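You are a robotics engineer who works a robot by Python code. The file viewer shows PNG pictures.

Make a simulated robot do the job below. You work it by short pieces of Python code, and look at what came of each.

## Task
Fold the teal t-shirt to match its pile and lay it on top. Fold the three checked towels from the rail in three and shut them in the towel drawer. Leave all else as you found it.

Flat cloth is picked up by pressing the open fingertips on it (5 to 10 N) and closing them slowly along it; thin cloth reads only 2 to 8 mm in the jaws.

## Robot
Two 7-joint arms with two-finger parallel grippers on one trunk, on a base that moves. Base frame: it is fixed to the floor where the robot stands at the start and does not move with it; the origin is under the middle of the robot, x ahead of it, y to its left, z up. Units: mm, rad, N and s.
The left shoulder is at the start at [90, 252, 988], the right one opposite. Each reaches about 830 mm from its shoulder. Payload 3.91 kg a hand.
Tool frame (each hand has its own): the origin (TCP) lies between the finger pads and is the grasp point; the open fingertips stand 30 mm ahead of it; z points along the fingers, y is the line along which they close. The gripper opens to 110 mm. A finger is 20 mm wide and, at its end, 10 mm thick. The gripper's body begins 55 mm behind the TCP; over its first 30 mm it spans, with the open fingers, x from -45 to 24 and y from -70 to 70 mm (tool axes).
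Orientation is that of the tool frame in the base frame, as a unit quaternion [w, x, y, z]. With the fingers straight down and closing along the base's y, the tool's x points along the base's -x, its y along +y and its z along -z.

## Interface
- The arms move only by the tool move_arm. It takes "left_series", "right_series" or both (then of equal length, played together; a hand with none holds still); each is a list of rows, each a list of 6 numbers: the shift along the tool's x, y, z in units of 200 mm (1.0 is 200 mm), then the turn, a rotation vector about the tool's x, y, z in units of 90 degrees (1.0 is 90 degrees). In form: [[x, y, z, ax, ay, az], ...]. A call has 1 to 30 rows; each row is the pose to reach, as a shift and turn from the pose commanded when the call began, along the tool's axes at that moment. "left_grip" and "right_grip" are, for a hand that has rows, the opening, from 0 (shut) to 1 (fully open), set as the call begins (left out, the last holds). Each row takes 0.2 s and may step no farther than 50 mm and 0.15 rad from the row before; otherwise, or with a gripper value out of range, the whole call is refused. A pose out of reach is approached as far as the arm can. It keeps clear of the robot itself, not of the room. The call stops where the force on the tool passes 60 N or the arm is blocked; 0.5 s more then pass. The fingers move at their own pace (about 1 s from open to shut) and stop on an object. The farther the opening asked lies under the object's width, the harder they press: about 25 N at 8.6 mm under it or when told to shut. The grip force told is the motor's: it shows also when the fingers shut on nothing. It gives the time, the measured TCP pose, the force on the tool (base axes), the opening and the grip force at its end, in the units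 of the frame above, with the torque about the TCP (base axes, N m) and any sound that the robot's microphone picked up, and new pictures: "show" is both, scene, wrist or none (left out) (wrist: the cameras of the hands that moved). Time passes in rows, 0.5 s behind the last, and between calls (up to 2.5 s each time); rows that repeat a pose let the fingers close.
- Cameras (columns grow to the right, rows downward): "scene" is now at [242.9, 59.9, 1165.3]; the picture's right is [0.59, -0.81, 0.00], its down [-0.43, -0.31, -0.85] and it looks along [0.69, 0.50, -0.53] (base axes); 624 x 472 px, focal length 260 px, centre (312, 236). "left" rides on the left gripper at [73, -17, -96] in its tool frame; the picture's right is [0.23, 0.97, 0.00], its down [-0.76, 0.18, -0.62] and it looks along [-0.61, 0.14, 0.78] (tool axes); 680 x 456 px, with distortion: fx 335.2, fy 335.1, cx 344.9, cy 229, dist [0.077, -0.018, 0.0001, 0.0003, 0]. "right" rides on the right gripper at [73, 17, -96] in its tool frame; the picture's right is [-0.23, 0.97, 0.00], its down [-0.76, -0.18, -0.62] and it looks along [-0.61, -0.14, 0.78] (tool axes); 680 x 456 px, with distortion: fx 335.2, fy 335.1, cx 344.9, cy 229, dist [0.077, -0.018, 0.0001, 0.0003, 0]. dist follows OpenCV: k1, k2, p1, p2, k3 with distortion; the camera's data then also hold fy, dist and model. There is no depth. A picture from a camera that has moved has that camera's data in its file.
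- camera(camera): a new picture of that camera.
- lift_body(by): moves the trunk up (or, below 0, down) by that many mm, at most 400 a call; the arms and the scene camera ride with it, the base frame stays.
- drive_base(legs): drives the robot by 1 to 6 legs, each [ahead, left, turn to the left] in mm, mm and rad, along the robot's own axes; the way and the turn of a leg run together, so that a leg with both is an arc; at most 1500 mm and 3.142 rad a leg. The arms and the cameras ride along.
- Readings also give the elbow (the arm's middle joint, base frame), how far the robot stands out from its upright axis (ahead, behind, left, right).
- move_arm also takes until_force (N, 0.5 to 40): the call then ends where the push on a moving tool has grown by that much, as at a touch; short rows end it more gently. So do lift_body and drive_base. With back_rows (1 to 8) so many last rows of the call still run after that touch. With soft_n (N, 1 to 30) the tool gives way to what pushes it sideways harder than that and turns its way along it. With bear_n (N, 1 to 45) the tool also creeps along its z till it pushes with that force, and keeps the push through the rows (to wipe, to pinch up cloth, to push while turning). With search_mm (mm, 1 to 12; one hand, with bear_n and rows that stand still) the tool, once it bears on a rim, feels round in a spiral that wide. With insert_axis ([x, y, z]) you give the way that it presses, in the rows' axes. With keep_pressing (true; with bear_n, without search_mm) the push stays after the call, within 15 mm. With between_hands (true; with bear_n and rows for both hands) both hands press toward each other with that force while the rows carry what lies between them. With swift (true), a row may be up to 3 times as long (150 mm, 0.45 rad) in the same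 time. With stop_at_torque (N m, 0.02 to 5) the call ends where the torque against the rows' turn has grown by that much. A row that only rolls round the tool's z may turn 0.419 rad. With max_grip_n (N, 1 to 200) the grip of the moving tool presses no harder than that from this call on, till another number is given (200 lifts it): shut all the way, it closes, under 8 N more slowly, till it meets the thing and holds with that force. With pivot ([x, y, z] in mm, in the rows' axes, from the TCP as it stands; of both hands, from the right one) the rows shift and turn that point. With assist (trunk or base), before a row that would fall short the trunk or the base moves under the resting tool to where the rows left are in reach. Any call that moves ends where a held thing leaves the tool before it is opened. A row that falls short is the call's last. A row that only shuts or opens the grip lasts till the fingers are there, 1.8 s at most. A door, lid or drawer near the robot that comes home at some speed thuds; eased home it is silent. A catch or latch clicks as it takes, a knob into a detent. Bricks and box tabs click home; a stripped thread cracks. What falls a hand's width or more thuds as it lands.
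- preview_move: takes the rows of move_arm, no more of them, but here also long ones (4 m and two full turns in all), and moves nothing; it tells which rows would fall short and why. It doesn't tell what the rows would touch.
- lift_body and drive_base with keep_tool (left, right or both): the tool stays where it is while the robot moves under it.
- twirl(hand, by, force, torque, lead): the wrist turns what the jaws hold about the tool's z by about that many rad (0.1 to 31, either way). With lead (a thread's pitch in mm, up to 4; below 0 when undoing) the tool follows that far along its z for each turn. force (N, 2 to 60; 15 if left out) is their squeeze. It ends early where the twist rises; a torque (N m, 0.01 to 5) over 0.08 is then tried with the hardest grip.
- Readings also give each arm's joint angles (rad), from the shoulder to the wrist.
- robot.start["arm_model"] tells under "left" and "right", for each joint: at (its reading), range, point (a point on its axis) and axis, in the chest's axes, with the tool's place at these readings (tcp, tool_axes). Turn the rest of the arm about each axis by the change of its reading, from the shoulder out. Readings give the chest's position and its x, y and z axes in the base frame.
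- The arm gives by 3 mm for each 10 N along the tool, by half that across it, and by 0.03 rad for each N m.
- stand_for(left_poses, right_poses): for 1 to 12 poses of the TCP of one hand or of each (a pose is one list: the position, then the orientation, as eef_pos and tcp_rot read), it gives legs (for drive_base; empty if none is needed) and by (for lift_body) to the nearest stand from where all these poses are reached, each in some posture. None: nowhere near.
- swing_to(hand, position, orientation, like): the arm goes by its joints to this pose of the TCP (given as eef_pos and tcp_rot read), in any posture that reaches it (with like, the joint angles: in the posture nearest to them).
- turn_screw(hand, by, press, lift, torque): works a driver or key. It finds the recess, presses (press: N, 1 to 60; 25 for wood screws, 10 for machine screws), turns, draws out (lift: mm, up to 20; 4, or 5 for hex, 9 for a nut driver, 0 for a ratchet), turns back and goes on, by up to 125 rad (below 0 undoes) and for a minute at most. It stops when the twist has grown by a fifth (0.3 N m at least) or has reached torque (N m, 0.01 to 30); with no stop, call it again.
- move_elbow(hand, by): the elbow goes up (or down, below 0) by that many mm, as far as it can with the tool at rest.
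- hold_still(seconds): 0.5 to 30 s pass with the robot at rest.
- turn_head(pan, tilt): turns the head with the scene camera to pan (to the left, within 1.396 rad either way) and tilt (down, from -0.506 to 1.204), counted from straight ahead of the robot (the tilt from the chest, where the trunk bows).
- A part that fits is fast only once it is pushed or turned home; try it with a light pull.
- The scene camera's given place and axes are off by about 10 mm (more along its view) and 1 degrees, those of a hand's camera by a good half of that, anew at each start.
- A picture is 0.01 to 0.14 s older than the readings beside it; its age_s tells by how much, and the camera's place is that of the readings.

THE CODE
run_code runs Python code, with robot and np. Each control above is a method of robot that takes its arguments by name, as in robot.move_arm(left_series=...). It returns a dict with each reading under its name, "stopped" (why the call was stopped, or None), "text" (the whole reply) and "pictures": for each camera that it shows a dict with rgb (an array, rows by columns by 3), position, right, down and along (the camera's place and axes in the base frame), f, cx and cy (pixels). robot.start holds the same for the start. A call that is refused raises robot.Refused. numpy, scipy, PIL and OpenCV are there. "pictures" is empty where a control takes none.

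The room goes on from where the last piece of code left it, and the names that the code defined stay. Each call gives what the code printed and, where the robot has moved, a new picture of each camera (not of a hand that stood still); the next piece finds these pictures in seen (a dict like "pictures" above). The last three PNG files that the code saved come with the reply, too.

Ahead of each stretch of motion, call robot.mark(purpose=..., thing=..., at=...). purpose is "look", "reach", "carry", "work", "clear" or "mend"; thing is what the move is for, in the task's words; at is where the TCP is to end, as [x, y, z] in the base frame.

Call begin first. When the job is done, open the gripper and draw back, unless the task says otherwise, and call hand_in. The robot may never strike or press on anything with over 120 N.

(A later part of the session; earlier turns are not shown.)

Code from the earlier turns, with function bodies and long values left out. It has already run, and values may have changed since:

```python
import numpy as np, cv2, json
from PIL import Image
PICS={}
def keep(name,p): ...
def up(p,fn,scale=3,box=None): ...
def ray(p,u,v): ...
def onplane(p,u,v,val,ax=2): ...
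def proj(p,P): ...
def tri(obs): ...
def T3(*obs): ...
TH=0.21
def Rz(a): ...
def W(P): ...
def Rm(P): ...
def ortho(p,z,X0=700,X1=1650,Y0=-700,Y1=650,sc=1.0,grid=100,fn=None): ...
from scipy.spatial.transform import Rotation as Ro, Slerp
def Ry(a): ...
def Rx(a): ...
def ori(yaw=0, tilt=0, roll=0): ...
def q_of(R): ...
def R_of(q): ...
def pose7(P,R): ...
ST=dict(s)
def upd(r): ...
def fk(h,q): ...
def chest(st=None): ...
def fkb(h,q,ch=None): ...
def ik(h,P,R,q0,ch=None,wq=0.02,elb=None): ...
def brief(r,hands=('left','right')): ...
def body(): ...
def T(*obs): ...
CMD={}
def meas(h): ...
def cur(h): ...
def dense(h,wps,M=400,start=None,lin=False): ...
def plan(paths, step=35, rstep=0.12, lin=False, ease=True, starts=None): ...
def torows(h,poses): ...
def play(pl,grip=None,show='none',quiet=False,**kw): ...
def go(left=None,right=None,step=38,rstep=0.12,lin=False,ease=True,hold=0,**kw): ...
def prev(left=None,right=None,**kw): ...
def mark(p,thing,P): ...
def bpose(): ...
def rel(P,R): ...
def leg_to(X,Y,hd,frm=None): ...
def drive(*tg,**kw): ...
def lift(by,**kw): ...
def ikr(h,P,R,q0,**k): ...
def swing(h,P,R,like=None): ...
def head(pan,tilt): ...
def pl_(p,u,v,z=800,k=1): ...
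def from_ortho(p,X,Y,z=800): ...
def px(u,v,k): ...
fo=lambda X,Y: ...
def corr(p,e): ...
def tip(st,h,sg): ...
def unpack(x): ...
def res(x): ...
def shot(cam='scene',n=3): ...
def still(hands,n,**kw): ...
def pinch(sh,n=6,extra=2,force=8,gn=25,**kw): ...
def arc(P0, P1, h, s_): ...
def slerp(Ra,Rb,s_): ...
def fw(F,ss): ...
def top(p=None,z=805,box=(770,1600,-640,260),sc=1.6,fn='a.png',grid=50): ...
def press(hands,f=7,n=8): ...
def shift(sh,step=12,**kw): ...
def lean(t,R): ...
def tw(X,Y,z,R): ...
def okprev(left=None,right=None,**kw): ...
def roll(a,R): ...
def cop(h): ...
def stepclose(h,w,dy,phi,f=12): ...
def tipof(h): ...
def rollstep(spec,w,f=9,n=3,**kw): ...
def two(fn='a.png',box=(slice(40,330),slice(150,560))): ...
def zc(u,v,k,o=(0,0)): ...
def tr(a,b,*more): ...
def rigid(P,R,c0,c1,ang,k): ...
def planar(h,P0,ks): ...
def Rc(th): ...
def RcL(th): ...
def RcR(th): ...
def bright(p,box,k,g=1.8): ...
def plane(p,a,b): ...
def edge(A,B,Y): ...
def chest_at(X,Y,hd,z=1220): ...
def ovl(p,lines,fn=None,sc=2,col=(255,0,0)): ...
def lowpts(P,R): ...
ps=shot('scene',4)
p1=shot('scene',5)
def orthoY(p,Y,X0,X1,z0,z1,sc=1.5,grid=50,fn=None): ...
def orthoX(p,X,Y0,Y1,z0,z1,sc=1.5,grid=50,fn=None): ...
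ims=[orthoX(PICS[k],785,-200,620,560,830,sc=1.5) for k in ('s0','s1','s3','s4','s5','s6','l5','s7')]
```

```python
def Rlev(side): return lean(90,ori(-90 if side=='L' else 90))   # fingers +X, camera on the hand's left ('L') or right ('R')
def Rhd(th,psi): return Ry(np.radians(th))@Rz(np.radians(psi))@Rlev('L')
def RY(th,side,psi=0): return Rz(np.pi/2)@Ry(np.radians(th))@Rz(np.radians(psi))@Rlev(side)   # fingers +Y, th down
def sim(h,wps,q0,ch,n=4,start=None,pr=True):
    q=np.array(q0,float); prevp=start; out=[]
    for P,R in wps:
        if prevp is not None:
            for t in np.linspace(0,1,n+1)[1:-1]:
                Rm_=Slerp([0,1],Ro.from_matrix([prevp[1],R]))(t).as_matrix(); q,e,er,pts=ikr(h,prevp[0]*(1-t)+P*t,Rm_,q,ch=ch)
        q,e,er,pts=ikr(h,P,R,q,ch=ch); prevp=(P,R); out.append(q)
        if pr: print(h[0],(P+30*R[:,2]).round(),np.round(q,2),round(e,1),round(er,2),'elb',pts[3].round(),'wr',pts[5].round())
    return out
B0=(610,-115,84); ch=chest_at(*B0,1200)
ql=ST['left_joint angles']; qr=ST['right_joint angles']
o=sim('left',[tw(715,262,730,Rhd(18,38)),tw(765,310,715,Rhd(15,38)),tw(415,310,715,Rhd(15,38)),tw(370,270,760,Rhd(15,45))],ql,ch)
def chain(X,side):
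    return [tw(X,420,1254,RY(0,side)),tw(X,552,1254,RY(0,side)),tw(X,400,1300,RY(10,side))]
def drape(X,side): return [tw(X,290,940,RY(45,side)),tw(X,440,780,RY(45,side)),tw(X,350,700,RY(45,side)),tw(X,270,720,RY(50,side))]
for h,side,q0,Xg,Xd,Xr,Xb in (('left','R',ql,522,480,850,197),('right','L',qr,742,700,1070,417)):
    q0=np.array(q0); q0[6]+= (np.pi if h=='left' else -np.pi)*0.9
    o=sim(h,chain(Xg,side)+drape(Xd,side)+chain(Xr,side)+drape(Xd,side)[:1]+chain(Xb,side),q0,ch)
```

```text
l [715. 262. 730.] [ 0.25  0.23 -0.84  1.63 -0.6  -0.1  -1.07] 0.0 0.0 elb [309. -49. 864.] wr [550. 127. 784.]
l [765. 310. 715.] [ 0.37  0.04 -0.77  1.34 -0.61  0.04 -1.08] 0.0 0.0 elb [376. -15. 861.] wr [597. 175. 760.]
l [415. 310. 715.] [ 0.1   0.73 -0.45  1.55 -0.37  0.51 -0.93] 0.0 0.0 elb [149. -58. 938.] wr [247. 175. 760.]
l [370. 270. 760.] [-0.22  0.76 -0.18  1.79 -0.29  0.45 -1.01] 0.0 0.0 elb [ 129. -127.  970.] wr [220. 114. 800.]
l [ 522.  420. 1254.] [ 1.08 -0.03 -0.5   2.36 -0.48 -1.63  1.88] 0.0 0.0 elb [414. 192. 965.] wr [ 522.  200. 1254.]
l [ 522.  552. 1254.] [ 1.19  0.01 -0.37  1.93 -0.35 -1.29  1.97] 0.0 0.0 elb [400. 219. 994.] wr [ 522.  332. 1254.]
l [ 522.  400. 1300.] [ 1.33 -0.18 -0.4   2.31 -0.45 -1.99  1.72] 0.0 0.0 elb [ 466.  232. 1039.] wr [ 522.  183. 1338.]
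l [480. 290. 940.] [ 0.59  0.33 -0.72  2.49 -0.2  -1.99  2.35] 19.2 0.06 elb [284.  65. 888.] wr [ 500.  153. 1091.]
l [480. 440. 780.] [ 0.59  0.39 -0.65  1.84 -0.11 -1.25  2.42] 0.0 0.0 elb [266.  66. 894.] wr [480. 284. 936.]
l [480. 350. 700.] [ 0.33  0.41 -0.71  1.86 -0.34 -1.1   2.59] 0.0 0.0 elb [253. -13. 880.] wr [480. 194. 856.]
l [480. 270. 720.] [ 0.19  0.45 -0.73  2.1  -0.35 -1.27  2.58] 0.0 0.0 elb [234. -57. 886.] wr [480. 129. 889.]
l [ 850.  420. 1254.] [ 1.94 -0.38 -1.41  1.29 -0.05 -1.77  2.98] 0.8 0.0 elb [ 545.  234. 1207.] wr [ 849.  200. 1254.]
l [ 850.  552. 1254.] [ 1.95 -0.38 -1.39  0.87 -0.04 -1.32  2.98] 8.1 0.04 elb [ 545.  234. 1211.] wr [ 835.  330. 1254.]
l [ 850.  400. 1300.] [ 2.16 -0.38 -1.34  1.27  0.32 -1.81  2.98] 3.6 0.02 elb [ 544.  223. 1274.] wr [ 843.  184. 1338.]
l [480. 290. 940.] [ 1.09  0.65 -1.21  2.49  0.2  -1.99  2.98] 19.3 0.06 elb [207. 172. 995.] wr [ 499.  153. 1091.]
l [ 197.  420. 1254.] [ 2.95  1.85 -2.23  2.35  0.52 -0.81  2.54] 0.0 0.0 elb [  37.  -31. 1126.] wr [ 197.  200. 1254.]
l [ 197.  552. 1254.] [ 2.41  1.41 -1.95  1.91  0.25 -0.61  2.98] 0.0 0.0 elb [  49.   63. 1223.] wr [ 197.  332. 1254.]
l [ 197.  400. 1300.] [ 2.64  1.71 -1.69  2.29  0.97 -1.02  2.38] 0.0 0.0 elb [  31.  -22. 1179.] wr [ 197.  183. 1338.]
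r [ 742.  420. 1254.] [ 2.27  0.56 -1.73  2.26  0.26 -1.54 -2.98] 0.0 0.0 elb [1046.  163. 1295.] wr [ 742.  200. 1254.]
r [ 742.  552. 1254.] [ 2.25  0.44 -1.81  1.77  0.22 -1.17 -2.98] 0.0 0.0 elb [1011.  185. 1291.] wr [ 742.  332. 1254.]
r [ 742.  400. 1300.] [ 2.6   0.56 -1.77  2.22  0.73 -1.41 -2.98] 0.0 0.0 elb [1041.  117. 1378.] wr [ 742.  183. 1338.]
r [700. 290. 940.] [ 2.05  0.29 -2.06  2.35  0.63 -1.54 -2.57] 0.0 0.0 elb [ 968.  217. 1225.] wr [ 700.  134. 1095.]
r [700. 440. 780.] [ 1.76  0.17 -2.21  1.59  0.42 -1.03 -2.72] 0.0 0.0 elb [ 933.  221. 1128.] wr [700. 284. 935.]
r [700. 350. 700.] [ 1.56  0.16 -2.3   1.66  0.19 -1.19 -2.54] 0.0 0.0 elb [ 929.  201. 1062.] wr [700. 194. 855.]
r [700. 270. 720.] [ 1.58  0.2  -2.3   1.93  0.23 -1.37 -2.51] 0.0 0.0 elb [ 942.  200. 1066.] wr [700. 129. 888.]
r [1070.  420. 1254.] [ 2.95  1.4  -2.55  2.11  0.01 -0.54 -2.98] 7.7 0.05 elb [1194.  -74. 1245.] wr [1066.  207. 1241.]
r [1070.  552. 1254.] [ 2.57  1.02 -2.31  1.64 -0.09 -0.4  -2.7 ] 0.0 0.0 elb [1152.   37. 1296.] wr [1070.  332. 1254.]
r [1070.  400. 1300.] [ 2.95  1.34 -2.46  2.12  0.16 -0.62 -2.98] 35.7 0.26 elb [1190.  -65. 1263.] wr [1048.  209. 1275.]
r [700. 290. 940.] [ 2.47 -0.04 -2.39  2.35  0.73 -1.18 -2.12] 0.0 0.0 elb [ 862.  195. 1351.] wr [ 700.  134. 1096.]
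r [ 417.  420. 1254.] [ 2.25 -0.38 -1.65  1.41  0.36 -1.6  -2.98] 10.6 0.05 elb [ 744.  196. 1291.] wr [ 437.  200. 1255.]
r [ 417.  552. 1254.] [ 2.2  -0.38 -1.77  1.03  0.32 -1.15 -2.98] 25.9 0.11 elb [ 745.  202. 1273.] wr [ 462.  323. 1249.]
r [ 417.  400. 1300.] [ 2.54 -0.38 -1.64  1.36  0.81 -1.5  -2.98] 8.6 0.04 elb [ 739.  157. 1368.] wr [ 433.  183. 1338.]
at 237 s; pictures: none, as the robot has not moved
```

```python
def mirror(q): return np.array(q)*np.array([1,1,1,1,1,1,1])
for B0,cz in (((590,-215,90),1200),((560,-200,86),1220)):
    ch=chest_at(*B0,cz); print(B0,cz)
    o=sim('left',[tw(715,262,730,Rhd(18,42)),tw(765,310,715,Rhd(18,42)),tw(415,310,715,Rhd(18,42))],ql,ch)
    for h,side,q0,Xg,Xd in (('left','R',[1.1,0,-.5,2,-.4,-1.3,1.9],522,480),('right','L',[1.1,0,-.5,2,-.4,-1.3,-1.1],742,700)):
        q0=np.array(q0); 
        if h=='right': q0=np.array([1.1,0,-.5,2,-.4,-1.3,-2.0])
        o=sim(h,chain(Xg,side)+drape(Xd,side),q0,ch)
```

```text
(590, -215, 90) 1200
l [715. 262. 730.] [ 0.54  0.05 -0.89  1.28 -0.52 -0.04 -1.07] 0.0 0.0 elb [343. -86. 871.] wr [559. 115. 781.]
l [765. 310. 715.] [ 0.92 -0.06 -1.37  0.85 -1.69 -0.3   0.6 ] 0.0 0.0 elb [388.  13. 920.] wr [609. 163. 766.]
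l [415. 310. 715.] [ 1.11  0.75 -1.76  1.28 -2.07 -0.59  1.35] 0.0 0.0 elb [ 133.    8. 1001.] wr [259. 163. 766.]
l [ 522.  420. 1254.] [ 1.18 -0.13 -0.48  1.91 -0.42 -1.3   1.99] 0.0 0.0 elb [393.  91. 996.] wr [ 522.  200. 1254.]
l [ 522.  552. 1254.] [ 1.41 -0.14 -0.4   1.33 -0.38 -0.94  2.1 ] 0.0 0.0 elb [ 395.  128. 1060.] wr [ 522.  332. 1254.]
l [ 522.  400. 1300.] [ 1.39 -0.2  -0.42  1.88 -0.31 -1.63  1.9 ] 0.0 0.0 elb [ 415.  122. 1055.] wr [ 522.  183. 1338.]
l [480. 290. 940.] [ 0.63 -0.02 -0.48  2.17 -0.24 -1.73  1.96] 0.0 0.0 elb [358. -52. 882.] wr [ 480.  134. 1096.]
l [480. 440. 780.] [ 0.8  -0.03 -0.41  1.31 -0.18 -1.04  2.05] 0.0 0.0 elb [360.   1. 909.] wr [480. 284. 936.]
l [480. 350. 700.] [ 0.53  0.01 -0.45  1.45 -0.31 -0.92  2.15] 0.0 0.0 elb [348. -84. 871.] wr [480. 194. 856.]
l [480. 270. 720.] [ 0.35  0.05 -0.48  1.77 -0.29 -1.14  2.1 ] 0.0 0.0 elb [ 336. -143.  861.] wr [480. 129. 889.]
r [ 742.  420. 1254.] [ 2.3   0.67 -1.85  2.03  0.22 -1.29 -2.98] 0.0 0.0 elb [1027.   87. 1293.] wr [ 742.  200. 1254.]
r [ 742.  552. 1254.] [ 2.24  0.47 -1.89  1.46  0.21 -0.92 -2.98] 0.0 0.0 elb [ 968.  124. 1284.] wr [ 742.  332. 1254.]
r [ 742.  400. 1300.] [ 2.7   0.61 -2.06  2.    0.68 -1.14 -2.98] 0.0 0.0 elb [1011.   40. 1388.] wr [ 742.  183. 1338.]
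r [700. 290. 940.] [ 2.19  0.43 -2.21  2.17  0.66 -1.25 -2.65] 0.0 0.0 elb [ 959.  133. 1264.] wr [ 700.  134. 1095.]
r [700. 440. 780.] [ 1.81  0.21 -2.29  1.31  0.55 -0.78 -2.79] 0.0 0.0 elb [ 891.  154. 1140.] wr [700. 284. 935.]
r [700. 350. 700.] [ 1.63  0.24 -2.31  1.45  0.27 -0.95 -2.56] 0.0 0.0 elb [ 900.  138. 1084.] wr [700. 194. 855.]
r [700. 270. 720.] [ 1.68  0.31 -2.32  1.77  0.31 -1.13 -2.53] 0.0 0.0 elb [ 923.  138. 1101.] wr [700. 129. 888.]
(560, -200, 86) 1220
l [715. 262. 730.] [ 0.7   0.13 -1.28  1.19 -1.39 -0.36  0.15] 0.0 0.0 elb [307.  -7. 910.] wr [559. 115. 781.]
l [765. 310. 715.] [ 0.89 -0.12 -1.46  0.71 -1.67 -0.41  0.69] 0.0 0.0 elb [393.  34. 944.] wr [609. 163. 766.]
l [415. 310. 715.] [ 0.97  0.75 -1.69  1.3  -1.97 -0.61  1.21] 0.0 0.0 elb [ 118.   29. 1005.] wr [259. 163. 766.]
l [ 522.  420. 1254.] [ 1.09 -0.11 -0.52  1.96 -0.51 -1.33  2.03] 0.0 0.0 elb [380. 101. 999.] wr [ 522.  200. 1254.]
l [ 522.  552. 1254.] [ 1.3  -0.11 -0.42  1.43 -0.45 -0.99  2.15] 0.0 0.0 elb [ 379.  142. 1057.] wr [ 522.  332. 1254.]
l [ 522.  400. 1300.] [ 1.28 -0.2  -0.45  1.95 -0.41 -1.66  1.91] 0.0 0.0 elb [ 408.  133. 1056.] wr [ 522.  183. 1338.]
l [480. 290. 940.] [ 0.52 -0.01 -0.51  2.19 -0.33 -1.7   2.02] 0.0 0.0 elb [337. -51. 894.] wr [ 480.  134. 1096.]
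l [480. 440. 780.] [ 0.71 -0.01 -0.42  1.34 -0.24 -1.03  2.14] 0.0 0.0 elb [339.  10. 920.] wr [480. 284. 936.]
l [480. 350. 700.] [ 0.45  0.01 -0.47  1.43 -0.4  -0.91  2.27] 0.0 0.0 elb [327. -71. 889.] wr [480. 194. 856.]
l [480. 270. 720.] [ 0.27  0.04 -0.5   1.75 -0.38 -1.11  2.21] 0.0 0.0 elb [ 313. -131.  880.] wr [480. 129. 889.]
r [ 742.  420. 1254.] [ 2.2   0.68 -1.83  2.03  0.15 -1.23 -2.98] 0.0 0.0 elb [1019.   71. 1294.] wr [ 742.  200. 1254.]
r [ 742.  552. 1254.] [ 2.13  0.46 -1.84  1.45  0.14 -0.88 -2.98] 0.0 0.0 elb [ 957.  113. 1284.] wr [ 742.  332. 1254.]
r [ 742.  400. 1300.] [ 2.59  0.63 -2.03  2.02  0.6  -1.1  -2.98] 0.0 0.0 elb [1005.   30. 1391.] wr [ 742.  183. 1338.]
r [700. 290. 940.] [ 2.09  0.45 -2.21  2.16  0.57 -1.22 -2.7 ] 0.0 0.0 elb [ 960.  116. 1262.] wr [ 700.  134. 1095.]
r [700. 440. 780.] [ 1.71  0.2  -2.27  1.25  0.5  -0.72 -2.83] 0.0 0.0 elb [ 879.  139. 1141.] wr [700. 284. 935.]
r [700. 350. 700.] [ 1.53  0.24 -2.28  1.39  0.19 -0.89 -2.61] 0.0 0.0 elb [ 893.  117. 1084.] wr [700. 194. 855.]
r [700. 270. 720.] [ 1.58  0.33 -2.3   1.72  0.23 -1.07 -2.6 ] 0.0 0.0 elb [ 922.  115. 1102.] wr [700. 129. 888.]
at 237 s; pictures: none, as the robot has not moved
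```

```python
for B0,cz in (((590,-190,88),1190),):
    ch=chest_at(*B0,cz); print(B0,cz)
    o=sim('left',[tw(715,262,730,Rhd(20,40)),tw(765,310,715,Rhd(20,40)),tw(415,310,715,Rhd(20,40))],[.25,.23,-.6,1.6,-.5,-.3,-1.07],ch)
    for h,side,Xg,Xd in (('left','R',522,480),('right','L',742,700)):
        o=sim(h,chain(Xg,side)+drape(Xd,side),[1.1,0,-.5,2,-.4,-1.3,1.9],ch)
for B0 in ((640,-130,78),(630,-120,72)):
    ch=chest_at(*B0,1190); print(B0)
    for h,side,Xg in (('left','R',850),('right','L',1070)):
        o=sim(h,chain(Xg,side),[1.1,0,-.5,2,-.4,-1.3,1.9],ch)
```

```text
(590, -190, 88) 1190
l [715. 262. 730.] [ 0.53  0.15 -0.95  1.45 -0.43 -0.16 -1.12] 0.0 0.0 elb [317. -60. 858.] wr [557. 121. 788.]
l [765. 310. 715.] [ 0.65 -0.06 -0.89  1.1  -0.47 -0.04 -1.13] 0.0 0.0 elb [387. -24. 872.] wr [607. 169. 773.]
l [415. 310. 715.] [ 0.53  0.75 -0.82  1.46 -0.24  0.33 -0.95] 0.0 0.0 elb [132. -65. 932.] wr [257. 169. 773.]
l [ 522.  420. 1254.] [ 1.19 -0.12 -0.48  2.03 -0.43 -1.41  1.95] 0.0 0.0 elb [401. 123. 981.] wr [ 522.  200. 1254.]
l [ 522.  552. 1254.] [ 1.37 -0.11 -0.39  1.51 -0.37 -1.06  2.04] 0.0 0.0 elb [ 396.  157. 1033.] wr [ 522.  332. 1254.]
l [ 522.  400. 1300.] [ 1.41 -0.2  -0.41  1.99 -0.35 -1.74  1.85] 0.0 0.0 elb [ 427.  156. 1046.] wr [ 522.  183. 1338.]
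l [480. 290. 940.] [ 0.59 -0.01 -0.48  2.3  -0.28 -1.81  1.95] 0.0 0.0 elb [360. -33. 866.] wr [ 480.  134. 1096.]
l [480. 440. 780.] [ 0.72  0.01 -0.39  1.51 -0.19 -1.13  2.04] 0.0 0.0 elb [354.   8. 882.] wr [480. 284. 936.]
l [480. 350. 700.] [ 0.44  0.04 -0.44  1.62 -0.33 -0.99  2.15] 0.0 0.0 elb [340. -81. 854.] wr [480. 194. 856.]
l [480. 270. 720.] [ 0.27  0.07 -0.47  1.91 -0.33 -1.19  2.11] 0.0 0.0 elb [ 330. -138.  849.] wr [480. 129. 889.]
r [ 742.  420. 1254.] [ 1.17 -0.   -0.37  2.09 -0.22 -1.37  1.89] 0.0 0.0 elb [841. 109. 976.] wr [ 742.  200. 1254.]
r [ 742.  552. 1254.] [ 1.36 -0.03 -0.33  1.54 -0.19 -1.01  1.94] 0.0 0.0 elb [ 836.  143. 1029.] wr [ 742.  332. 1254.]
r [ 742.  400. 1300.] [ 1.41 -0.06 -0.32  2.05 -0.13 -1.72  1.83] 0.0 0.0 elb [ 825.  149. 1043.] wr [ 742.  183. 1338.]
r [700. 290. 940.] [ 0.66  0.02 -0.57  2.24 -0.22 -1.8   2.02] 0.0 0.0 elb [837. -29. 873.] wr [ 700.  134. 1095.]
r [700. 440. 780.] [ 0.79  0.   -0.51  1.43 -0.16 -1.11  2.1 ] 0.0 0.0 elb [836.  11. 892.] wr [700. 284. 935.]
r [700. 350. 700.] [ 0.52  0.06 -0.56  1.55 -0.3  -0.99  2.21] 0.0 0.0 elb [850. -75. 858.] wr [700. 194. 855.]
r [700. 270. 720.] [ 0.35  0.11 -0.58  1.85 -0.29 -1.2   2.17] 0.0 0.0 elb [ 863. -131.  850.] wr [700. 129. 888.]
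(640, -130, 78)
l [ 850.  420. 1254.] [ 1.48 -0.38 -0.91  1.5  -0.72 -1.67  2.43] 0.0 0.0 elb [ 603.  208. 1069.] wr [ 850.  200. 1254.]
l [ 850.  552. 1254.] [ 1.63 -0.35 -0.79  1.07 -0.63 -1.32  2.58] 0.0 0.0 elb [ 595.  231. 1113.] wr [ 850.  332. 1254.]
l [ 850.  400. 1300.] [ 1.76 -0.38 -0.91  1.44 -0.35 -1.91  2.48] 0.0 0.0 elb [ 608.  229. 1153.] wr [ 850.  183. 1338.]
r [1070.  420. 1254.] [ 1.1   0.39  0.06  2.04  0.55 -1.19  1.62] 0.0 0.0 elb [1068.   61.  978.] wr [1070.  200. 1254.]
r [1070.  552. 1254.] [ 1.34  0.27 -0.08  1.52  0.48 -0.91  1.49] 0.0 0.0 elb [1038.  122. 1030.] wr [1070.  332. 1254.]
r [1070.  400. 1300.] [ 1.35  0.44  0.02  2.    0.61 -1.53  1.69] 0.0 0.0 elb [1090.   95. 1043.] wr [1070.  183. 1338.]
(630, -120, 72)
l [ 850.  420. 1254.] [ 1.38 -0.38 -0.82  1.58 -0.87 -1.67  2.32] 0.0 0.0 elb [ 624.  211. 1044.] wr [ 850.  200. 1254.]
l [ 850.  552. 1254.] [ 1.52 -0.31 -0.66  1.22 -0.75 -1.36  2.46] 0.0 0.0 elb [ 608.  246. 1083.] wr [ 850.  332. 1254.]
l [ 850.  400. 1300.] [ 1.67 -0.38 -0.82  1.52 -0.55 -1.95  2.35] 0.0 0.0 elb [ 633.  238. 1126.] wr [ 850.  183. 1338.]
r [1070.  420. 1254.] [ 1.16  0.33 -0.04  1.96  0.57 -1.13  1.6 ] 0.0 0.0 elb [1063.   47.  986.] wr [1070.  200. 1254.]
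r [1070.  552. 1254.] [ 1.4   0.19 -0.16  1.41  0.53 -0.85  1.46] 0.0 0.0 elb [1032.  110. 1043.] wr [1070.  332. 1254.]
r [1070.  400. 1300.] [ 1.39  0.38 -0.07  1.92  0.63 -1.47  1.68] 0.0 0.0 elb [1085.   76. 1049.] wr [1070.  183. 1338.]
at 237 s; pictures: none, as the robot has not moved
```

```python
mark('reach','towel drawer',(745,290,722))
head(0.0,0.45)
r=drive((655,-42,np.radians(40)),(590,-190,np.radians(88)))
p=shot('scene',4); up(p,'a.png',2.2)
```

```text
t 242.8 stopped: None
  left room [387.7 188.9 917.3] F [-0.  -0.1  0.2] w 30.4 g 0.1 q [ 0.12  0.56 -0.7   2.29 -0.43 -1.4  -1.01] elb [ 178. -153.  963.]
  right room [537.3  88.2 917.2] F [0.6 0.6 1.2] w 29.9 g 0.0 q [ 0.57  0.14 -1.55  2.06 -0.52 -1.69  0.19] elb [865. -49. 953.]
  ! stops so far: 1
base room [ 591. -188.    0.] 1.539 chest [ 590. -199. 1259.] pitch 8.3 out [410.0, 280.0, 490.0, 330.0] [-509.0, 5.0] [0.002, 0.452]
at 243 s; pictures: scene, right, left, a.png
```

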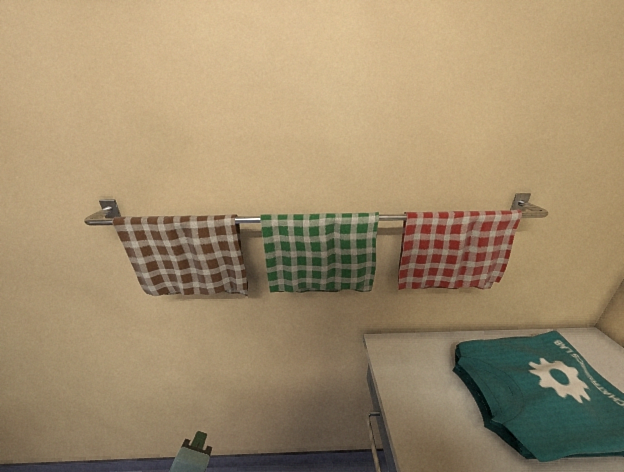

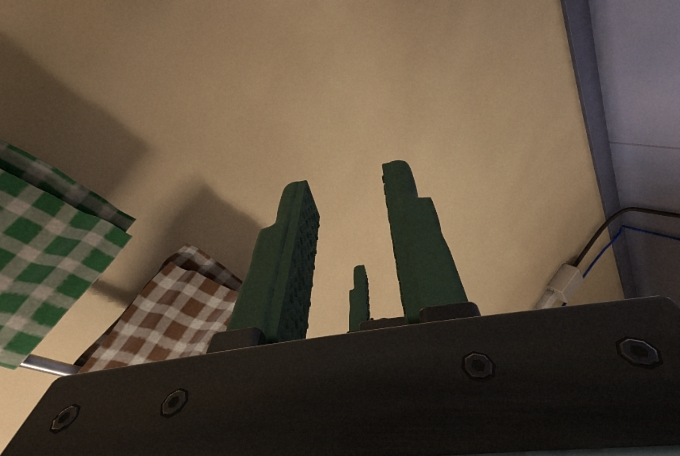

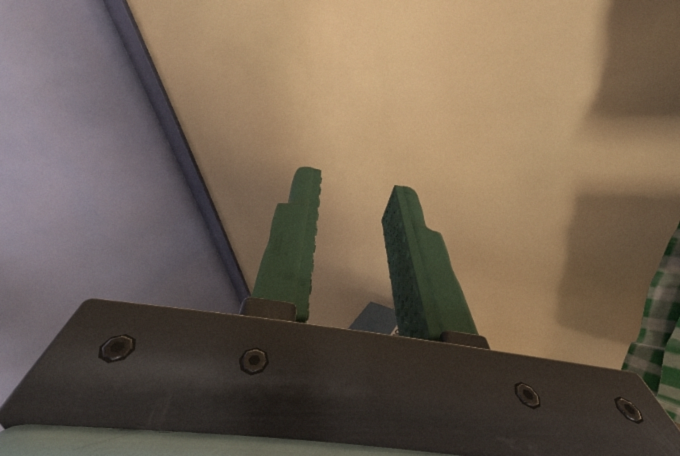

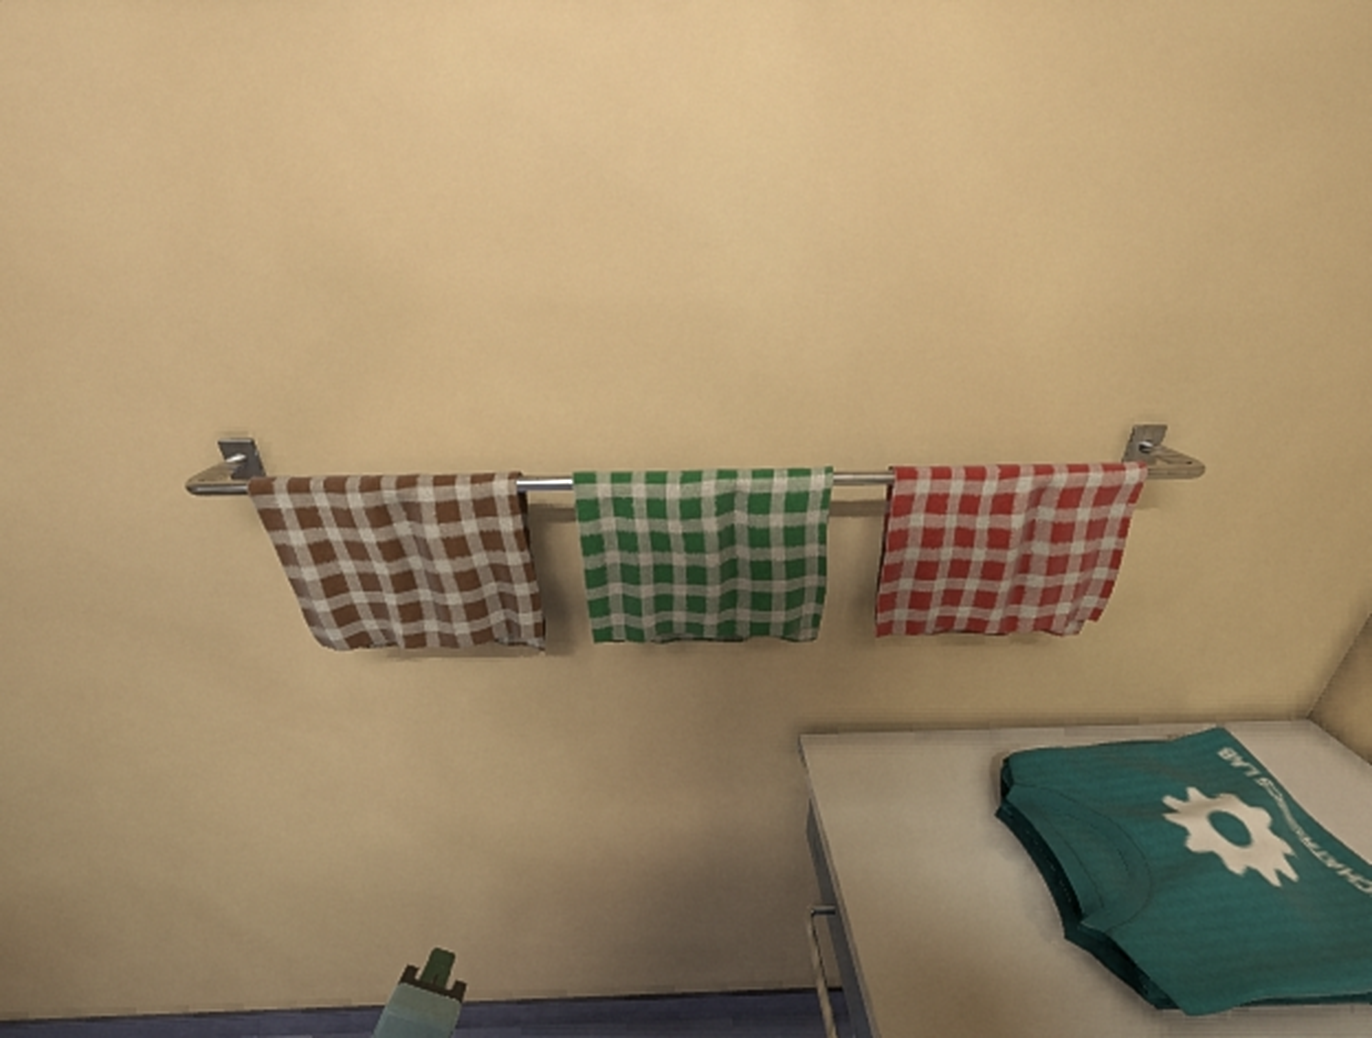

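```python
PICS['f1']=p
print('post',pl_(p,833/2.2-.3,910/2.2-.3,717),'bar',pl_(p,813/2.2-.3,915/2.2-.3,717),pl_(p,831/2.2-.3,1030/2.2-.3,717),'table corner',pl_(p,801/2.2-.3,735/2.2-.3,803),pl_(p,876/2.2,1030/2.2,803))
pr=shot('right',2)
def plY(p,u,v,Y):
    o,d=ray(p,u,v); o=Rm(o); d=Rz(TH).T@d; return o+d*(Y-o[1])/d[1]
def plX(p,u,v,X):
    o,d=ray(p,u,v); o=Rm(o); d=Rz(TH).T@d; return o+d*(X-o[0])/d[0]
print('plug',plY(pr,560,285,560),plY(pr,620,212,560),pl_(pr,678,215,5))
def rollpath(R0_,R1,ang,ts):
    S=Slerp([0,1],Ro.from_matrix([R0_,R1@Rz(-ang)]))
    return [S(t).as_matrix()@Rz(ang*t) for t in ts]
P0,R0r=cur('right'); T0=tipof('right'); T1=np.array([742,330,1322.])
ts=[.25,.5,.75,1]
RR=rollpath(R0r,RY(0,'L'),-np.pi,ts)
TT=[T0+np.array([70,70,90]),T0+np.array([140,140,210]),T0+np.array([185,190,330]),T1]
RW=[tw(*T,R) for T,R in zip(TT,RR)]
L0=tipof('left'); L1=np.array([700,243,803.]); R0l=cur('left')[1]
S=Slerp([0,1],Ro.from_matrix([R0l,Rhd(20,40)]))
LW=[tw(*(L0+(L1-L0)*t),S(t).as_matrix()) for t in (.08,.35,.7,1)]
prev(left=LW,right=RW,rstep=0.14)
ch=chest_at(591,-188,88.2,1258)
sim('right',RW,ST['right_joint angles'],ch,start=cur('right'));sim('left',LW,ST['left_joint angles'],ch,start=cur('left'));
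```

```text
post [785.7 370.9 717. ] bar [759.2 365.9 717. ] [751.5 250.  717. ] table corner [781.5 574.  803. ] [776.3 213.  803. ]
plug [-830.29972738  560.          460.6398596 ] [-877.17167849  560.           59.13588785] [-899.4  410.3    5. ]
31 rows: every row is in reach
r [603. 183. 990.] [ 1.01  0.29 -1.63  2.27 -0.28 -1.86 -0.54] 0.0 0.0 elb [ 918.   59. 1039.] wr [ 622.  -13. 1088.]
r [ 673.  253. 1110.] [ 1.51  0.49 -1.68  2.4   0.04 -1.83 -1.26] 0.0 0.0 elb [ 983.  110. 1186.] wr [ 682.   43. 1178.]
r [ 718.  303. 1230.] [ 1.98  0.63 -1.79  2.37  0.27 -1.63 -2.04] 0.0 0.0 elb [1024.   88. 1321.] wr [ 721.   85. 1265.]
r [ 742.  330. 1322.] [ 2.35  0.65 -2.01  2.29  0.33 -1.45 -2.81] 0.0 0.0 elb [1030.   44. 1411.] wr [ 742.  110. 1322.]
l [409. 216. 892.] [ 0.12  0.55 -0.73  2.27 -0.45 -1.32 -1.  ] 0.0 0.0 elb [ 183. -150.  960.] wr [ 425.   33. 1015.]
l [494. 224. 866.] [ 0.17  0.49 -0.84  2.12 -0.47 -1.02 -0.97] 0.0 0.0 elb [ 202. -140.  952.] wr [454.  37. 975.]
l [605. 234. 832.] [ 0.28  0.38 -0.96  1.83 -0.48 -0.59 -0.95] 0.0 0.0 elb [ 241. -109.  942.] wr [496.  62. 916.]
l [700. 243. 803.] [ 0.39  0.2  -1.01  1.45 -0.53 -0.17 -0.93] 0.0 0.0 elb [300. -75. 937.] wr [542. 102. 861.]
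at 243 s; pictures: scene
```

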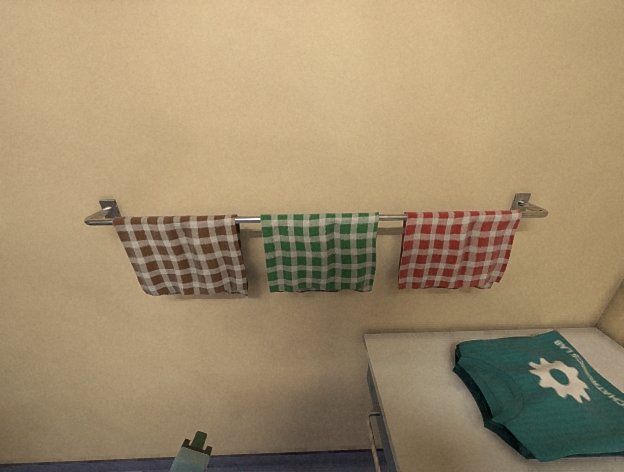

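```python
T1=np.array([730,300,1150.])
S=Slerp([0,1],Ro.from_matrix([R0r,RY(15,'R')]))
RW=[tw(*(T0+(T1-T0)*t),S(t).as_matrix()) for t in (.3,.62,.86,1)]
okprev(left=LW,right=RW)
go(left=LW,right=RW,grip={'left':45,'right':50})
lift(-68)
pl=shot('left',3); p=shot('scene',3); up(pl,'a.png',2)
```

```text
t 246.5 stopped: None
  left room [678.  224.2 810. ] F [-0.  -0.1 -0.4] w 45.4 g 0.1 q [ 0.39  0.2  -1.01  1.43 -0.53 -0.16 -0.92] elb [301. -75. 938.]
  right room [ 730.3  270.5 1157.6] F [-0.2  0.8  0.8] w 49.9 g 0.1 q [ 1.1   0.6  -1.12  2.36 -0.07 -1.65 -0.38] elb [1017.   50. 1099.]
  ! left joints allow a turn about the tool's z of: [3.665, -2.967]
  ! right joints allow a turn about the tool's z of: [2.793, -4.014]
  ! stops so far: 1
t 247.9 stopped: None
  left room [677.7 224.8 744.1] F [-0.1  0.1 -0.7] w 45.4 g 0.0 q [ 0.54  0.24 -1.02  1.57 -0.6  -0.22 -0.92] elb [287. -61. 859.]
  right room [ 730.9  269.9 1090.8] F [0.6 0.8 1.1] w 49.9 g 0.0 q [ 1.02  0.43 -0.85  2.5  -0.24 -1.73 -0.72] elb [968.  53. 943.]
  ! stops so far: 1
base room [ 591. -189.    0.] 1.541 chest [ 591. -155. 1190.] pitch 21.9 out [500.0, 280.0, 380.0, 450.0] [-441.0, 73.0] [0.002, 0.45]
at 248 s; pictures: scene, right, left, a.png
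```

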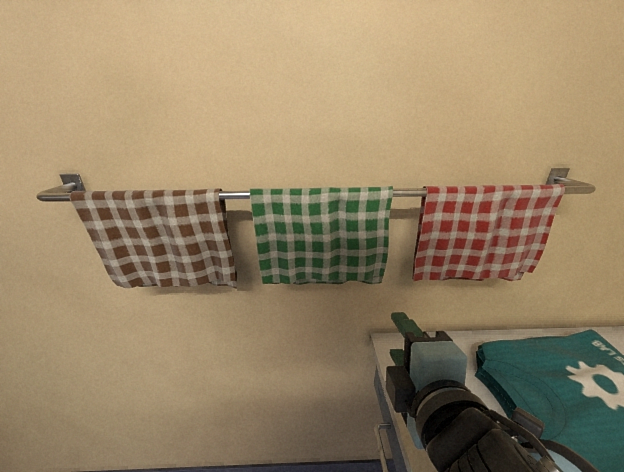

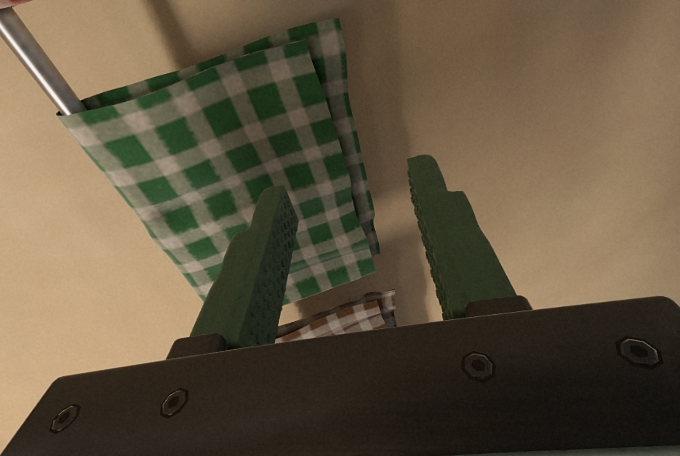

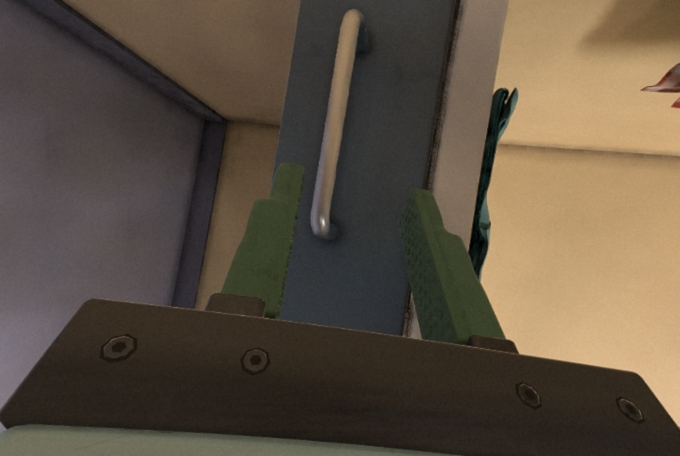

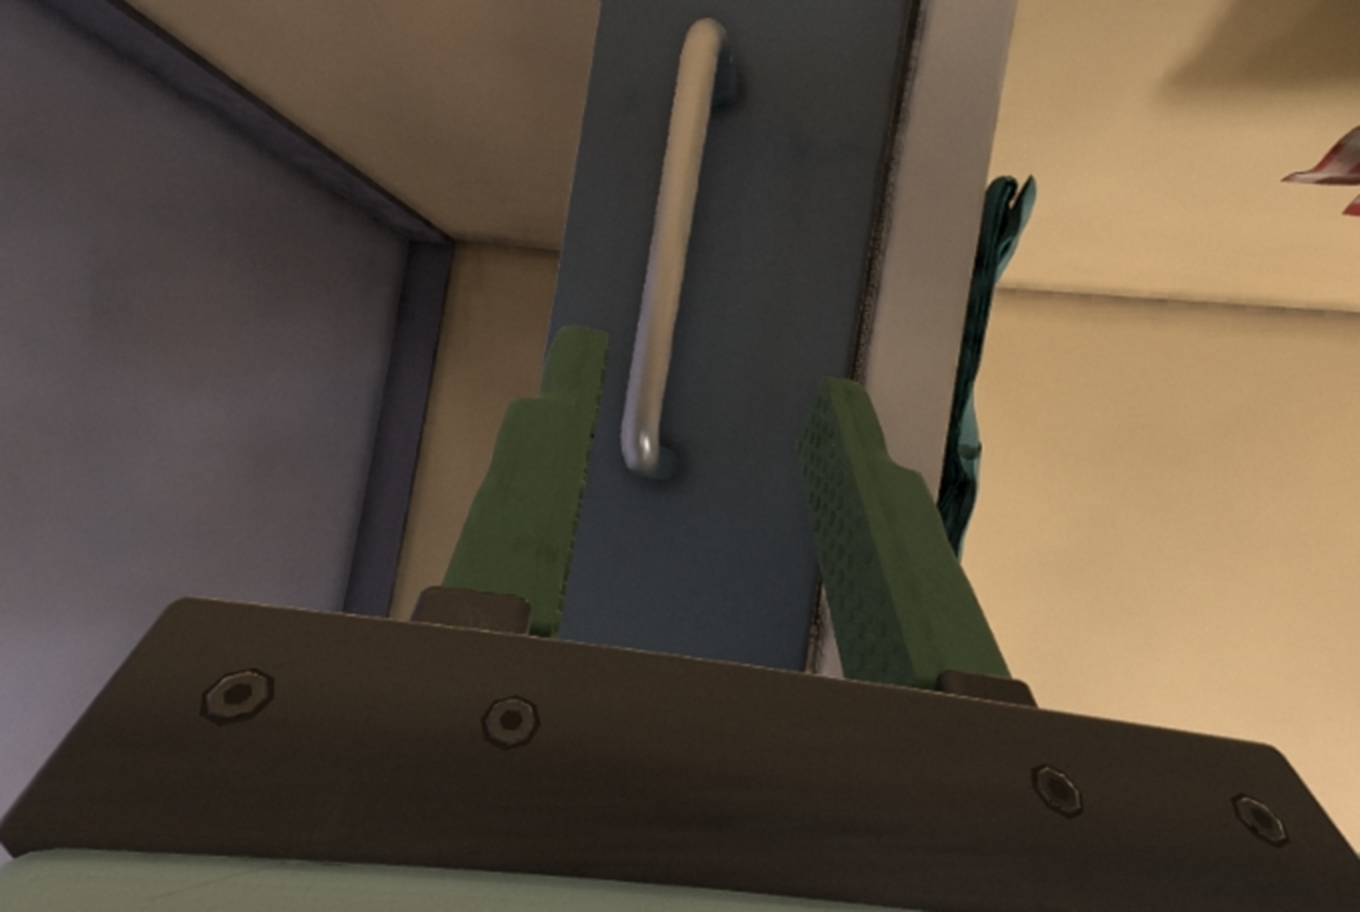

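```python
for X in (748,752,756): print(X,plX(pl,352.5,16,X).round(1),plX(pl,320.5,226,X).round(1))
print('posts',plX(pl,360,45,785).round(1),plX(pl,327,231,785).round(1),'edge',plX(pl,496,85,779).round(),plX(pl,454,50,779).round(),'bottom',plX(pl,287,85,785).round())
print(tr((pl,352.5,16),(PICS['f1'],813/2.2-.3,915/2.2-.3)),tr((pl,360,45),(PICS['f1'],833/2.2-.3,910/2.2-.3)))
l5=PICS['l5']; up(l5,'a.png',2)
print(Rm(pl['position']))
```

```text
748 [748.  345.  712.2] [748.  223.6 715.1]
752 [752.  347.7 711. ] [752.  223.8 713.9]
756 [756.  350.4 709.8] [756.  223.9 712.8]
posts [785.  351.  709.8] [785.  222.1 709.7] edge [779. 327. 800.] [779. 347. 772.] bottom [785. 320. 662.]
(array([763.5, 363.3, 709. ]), [6.9, 6.9]) (array([790.2, 364.3, 710.9]), [9.5, 9.5])
[562.96310092 218.27689621 767.96251133]
at 248 s; pictures: a.png
```

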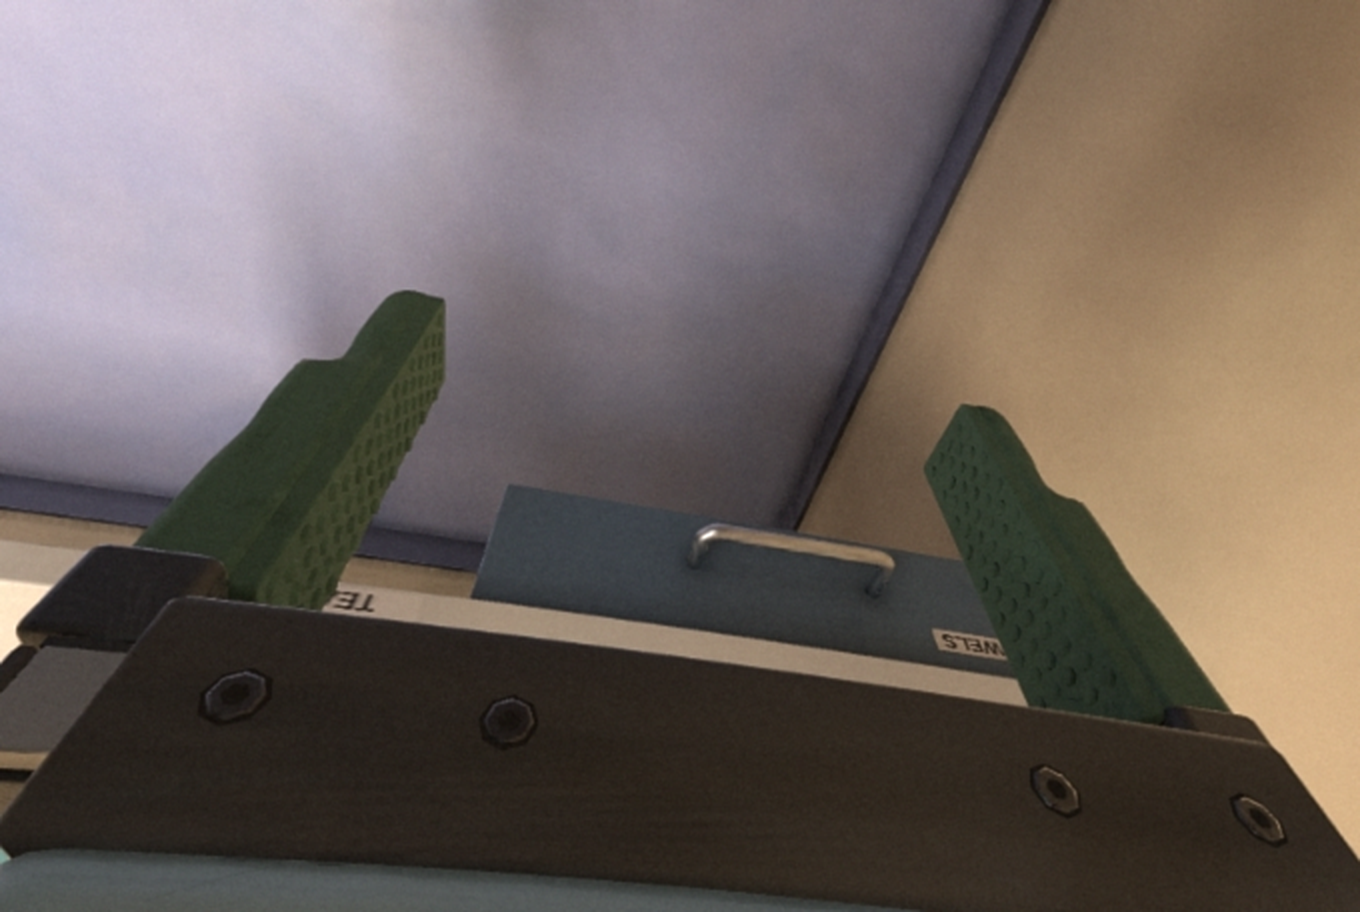

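```python
R=Rhd(20,40); G=np.array([753,292,713.]); T=G+15*R[:,2]
mark('reach','towel drawer handle',tw(*T,R)[0])
go(left=[tw(*(T-35*R[:,2]),R),tw(*T,R)],step=18,grip=32)
still(('left',),1,grip=0)
print(ST['left_width'])
if 6<ST['left_width']<16:
    P,R=cur('left'); mark('work','towel drawer',P+[-330,0,0])
    r=go(left=[(P+[-200,0,0],R)],step=16,soft_n=8)
p=shot('scene',3); up(p,'a.png',2)
```

```text
t 249.7 stopped: None
  left room [742.8 281.8 715.5] F [-0.  -0.2 -0.3] w 32.4 g 0.0 q [ 0.63 -0.06 -0.89  1.13 -0.7  -0.05 -0.93] elb [386. -31. 866.]
  ! left joints allow a turn about the tool's z of: [3.665, -3.84]
  ! stops so far: 1
t 250.2 stopped: None
  left room [741.9 281.4 712.6] F [-0.2  0.4 -1.6] w 11.8 g 25.1 q [ 0.63 -0.06 -0.89  1.13 -0.7  -0.05 -0.94] elb [386. -32. 866.]
  ! left joints allow a turn about the tool's z of: [3.665, -3.84]
  ! stops so far: 1
11.8
t 253.7 stopped: None
  left room [543.7 282.  712.1] F [ 1.7  0.3 -7.8] w 11.8 g 24.9 q [ 0.56  0.46 -0.89  1.48 -0.56  0.06 -0.81] elb [215. -51. 883.]
  ! left joints allow a turn about the tool's z of: [2.793, -5.585]
  ! stops so far: 1
at 254 s; pictures: scene, left, a.png
```

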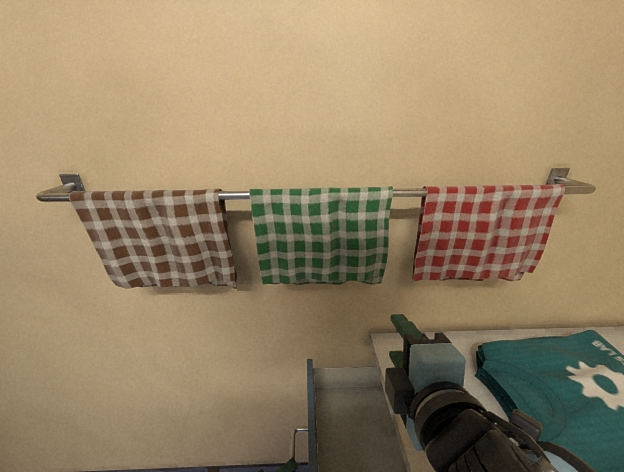

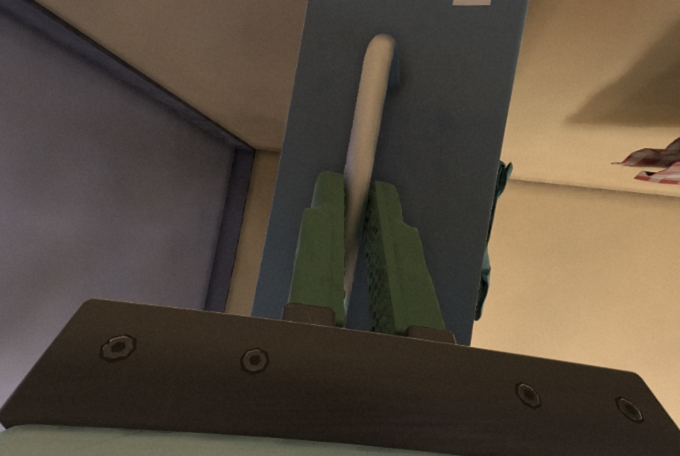

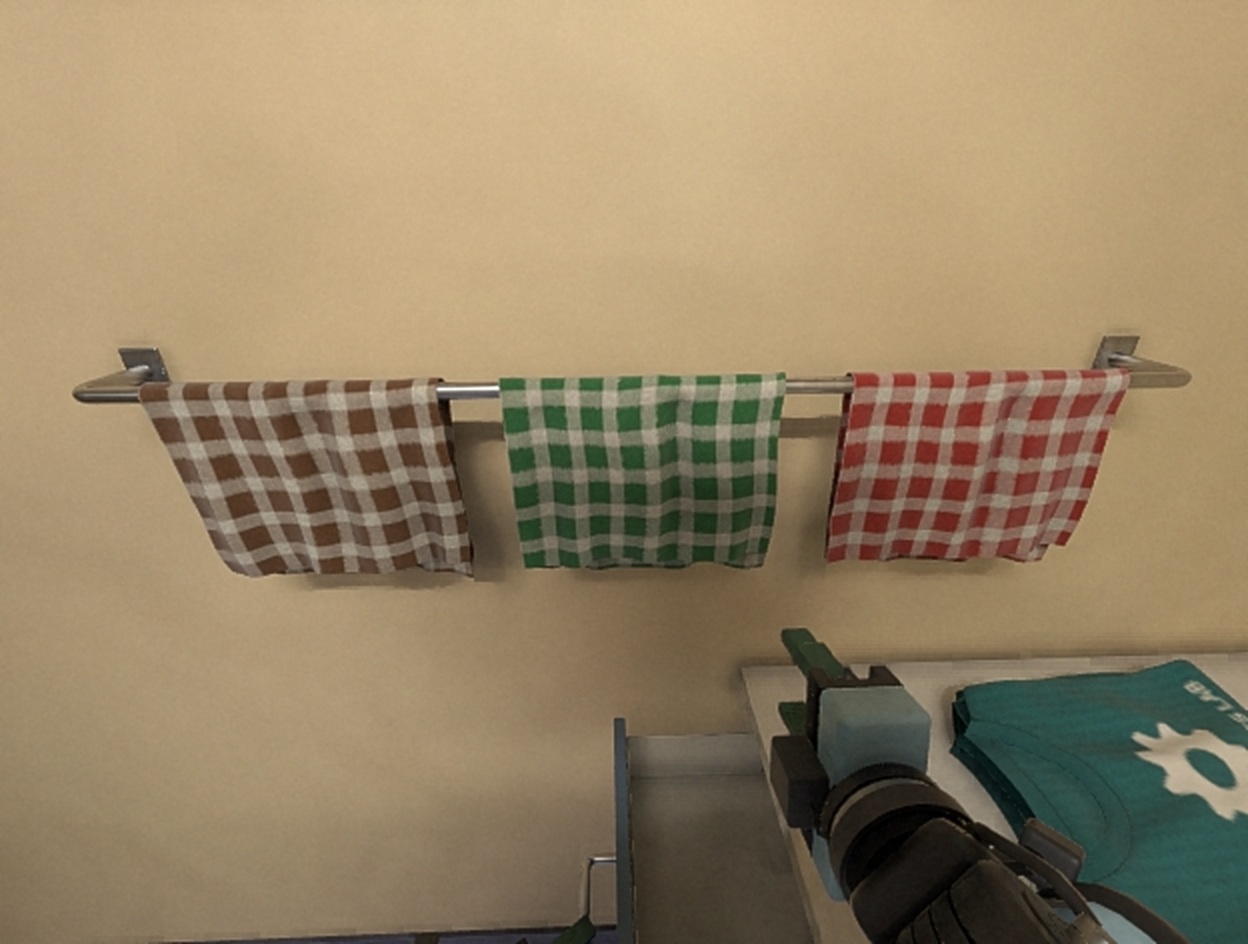

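```python
P,R=meas('left')[0],cur('left')[1]; CMD['left']=(P,R)
r=go(left=[(P+[-210,0,0],R)],step=10,ease=False,soft_n=6,until_force=14)
head(0.0,0.75)
p=shot('scene',4); up(p,'a.png',2.2)
```

```text
t 262.5 stopped: None
  left room [335.9 283.2 709.9] F [ 3.5  1.3 -0.4] w 11.8 g 25.4 q [ 0.42  0.74 -0.6   1.36 -0.44  0.54 -0.8 ] elb [131. -87. 926.]
  ! left joints allow a turn about the tool's z of: [2.618, -4.712]
  ! stops so far: 1
at 264 s; pictures: scene, left, a.png
```

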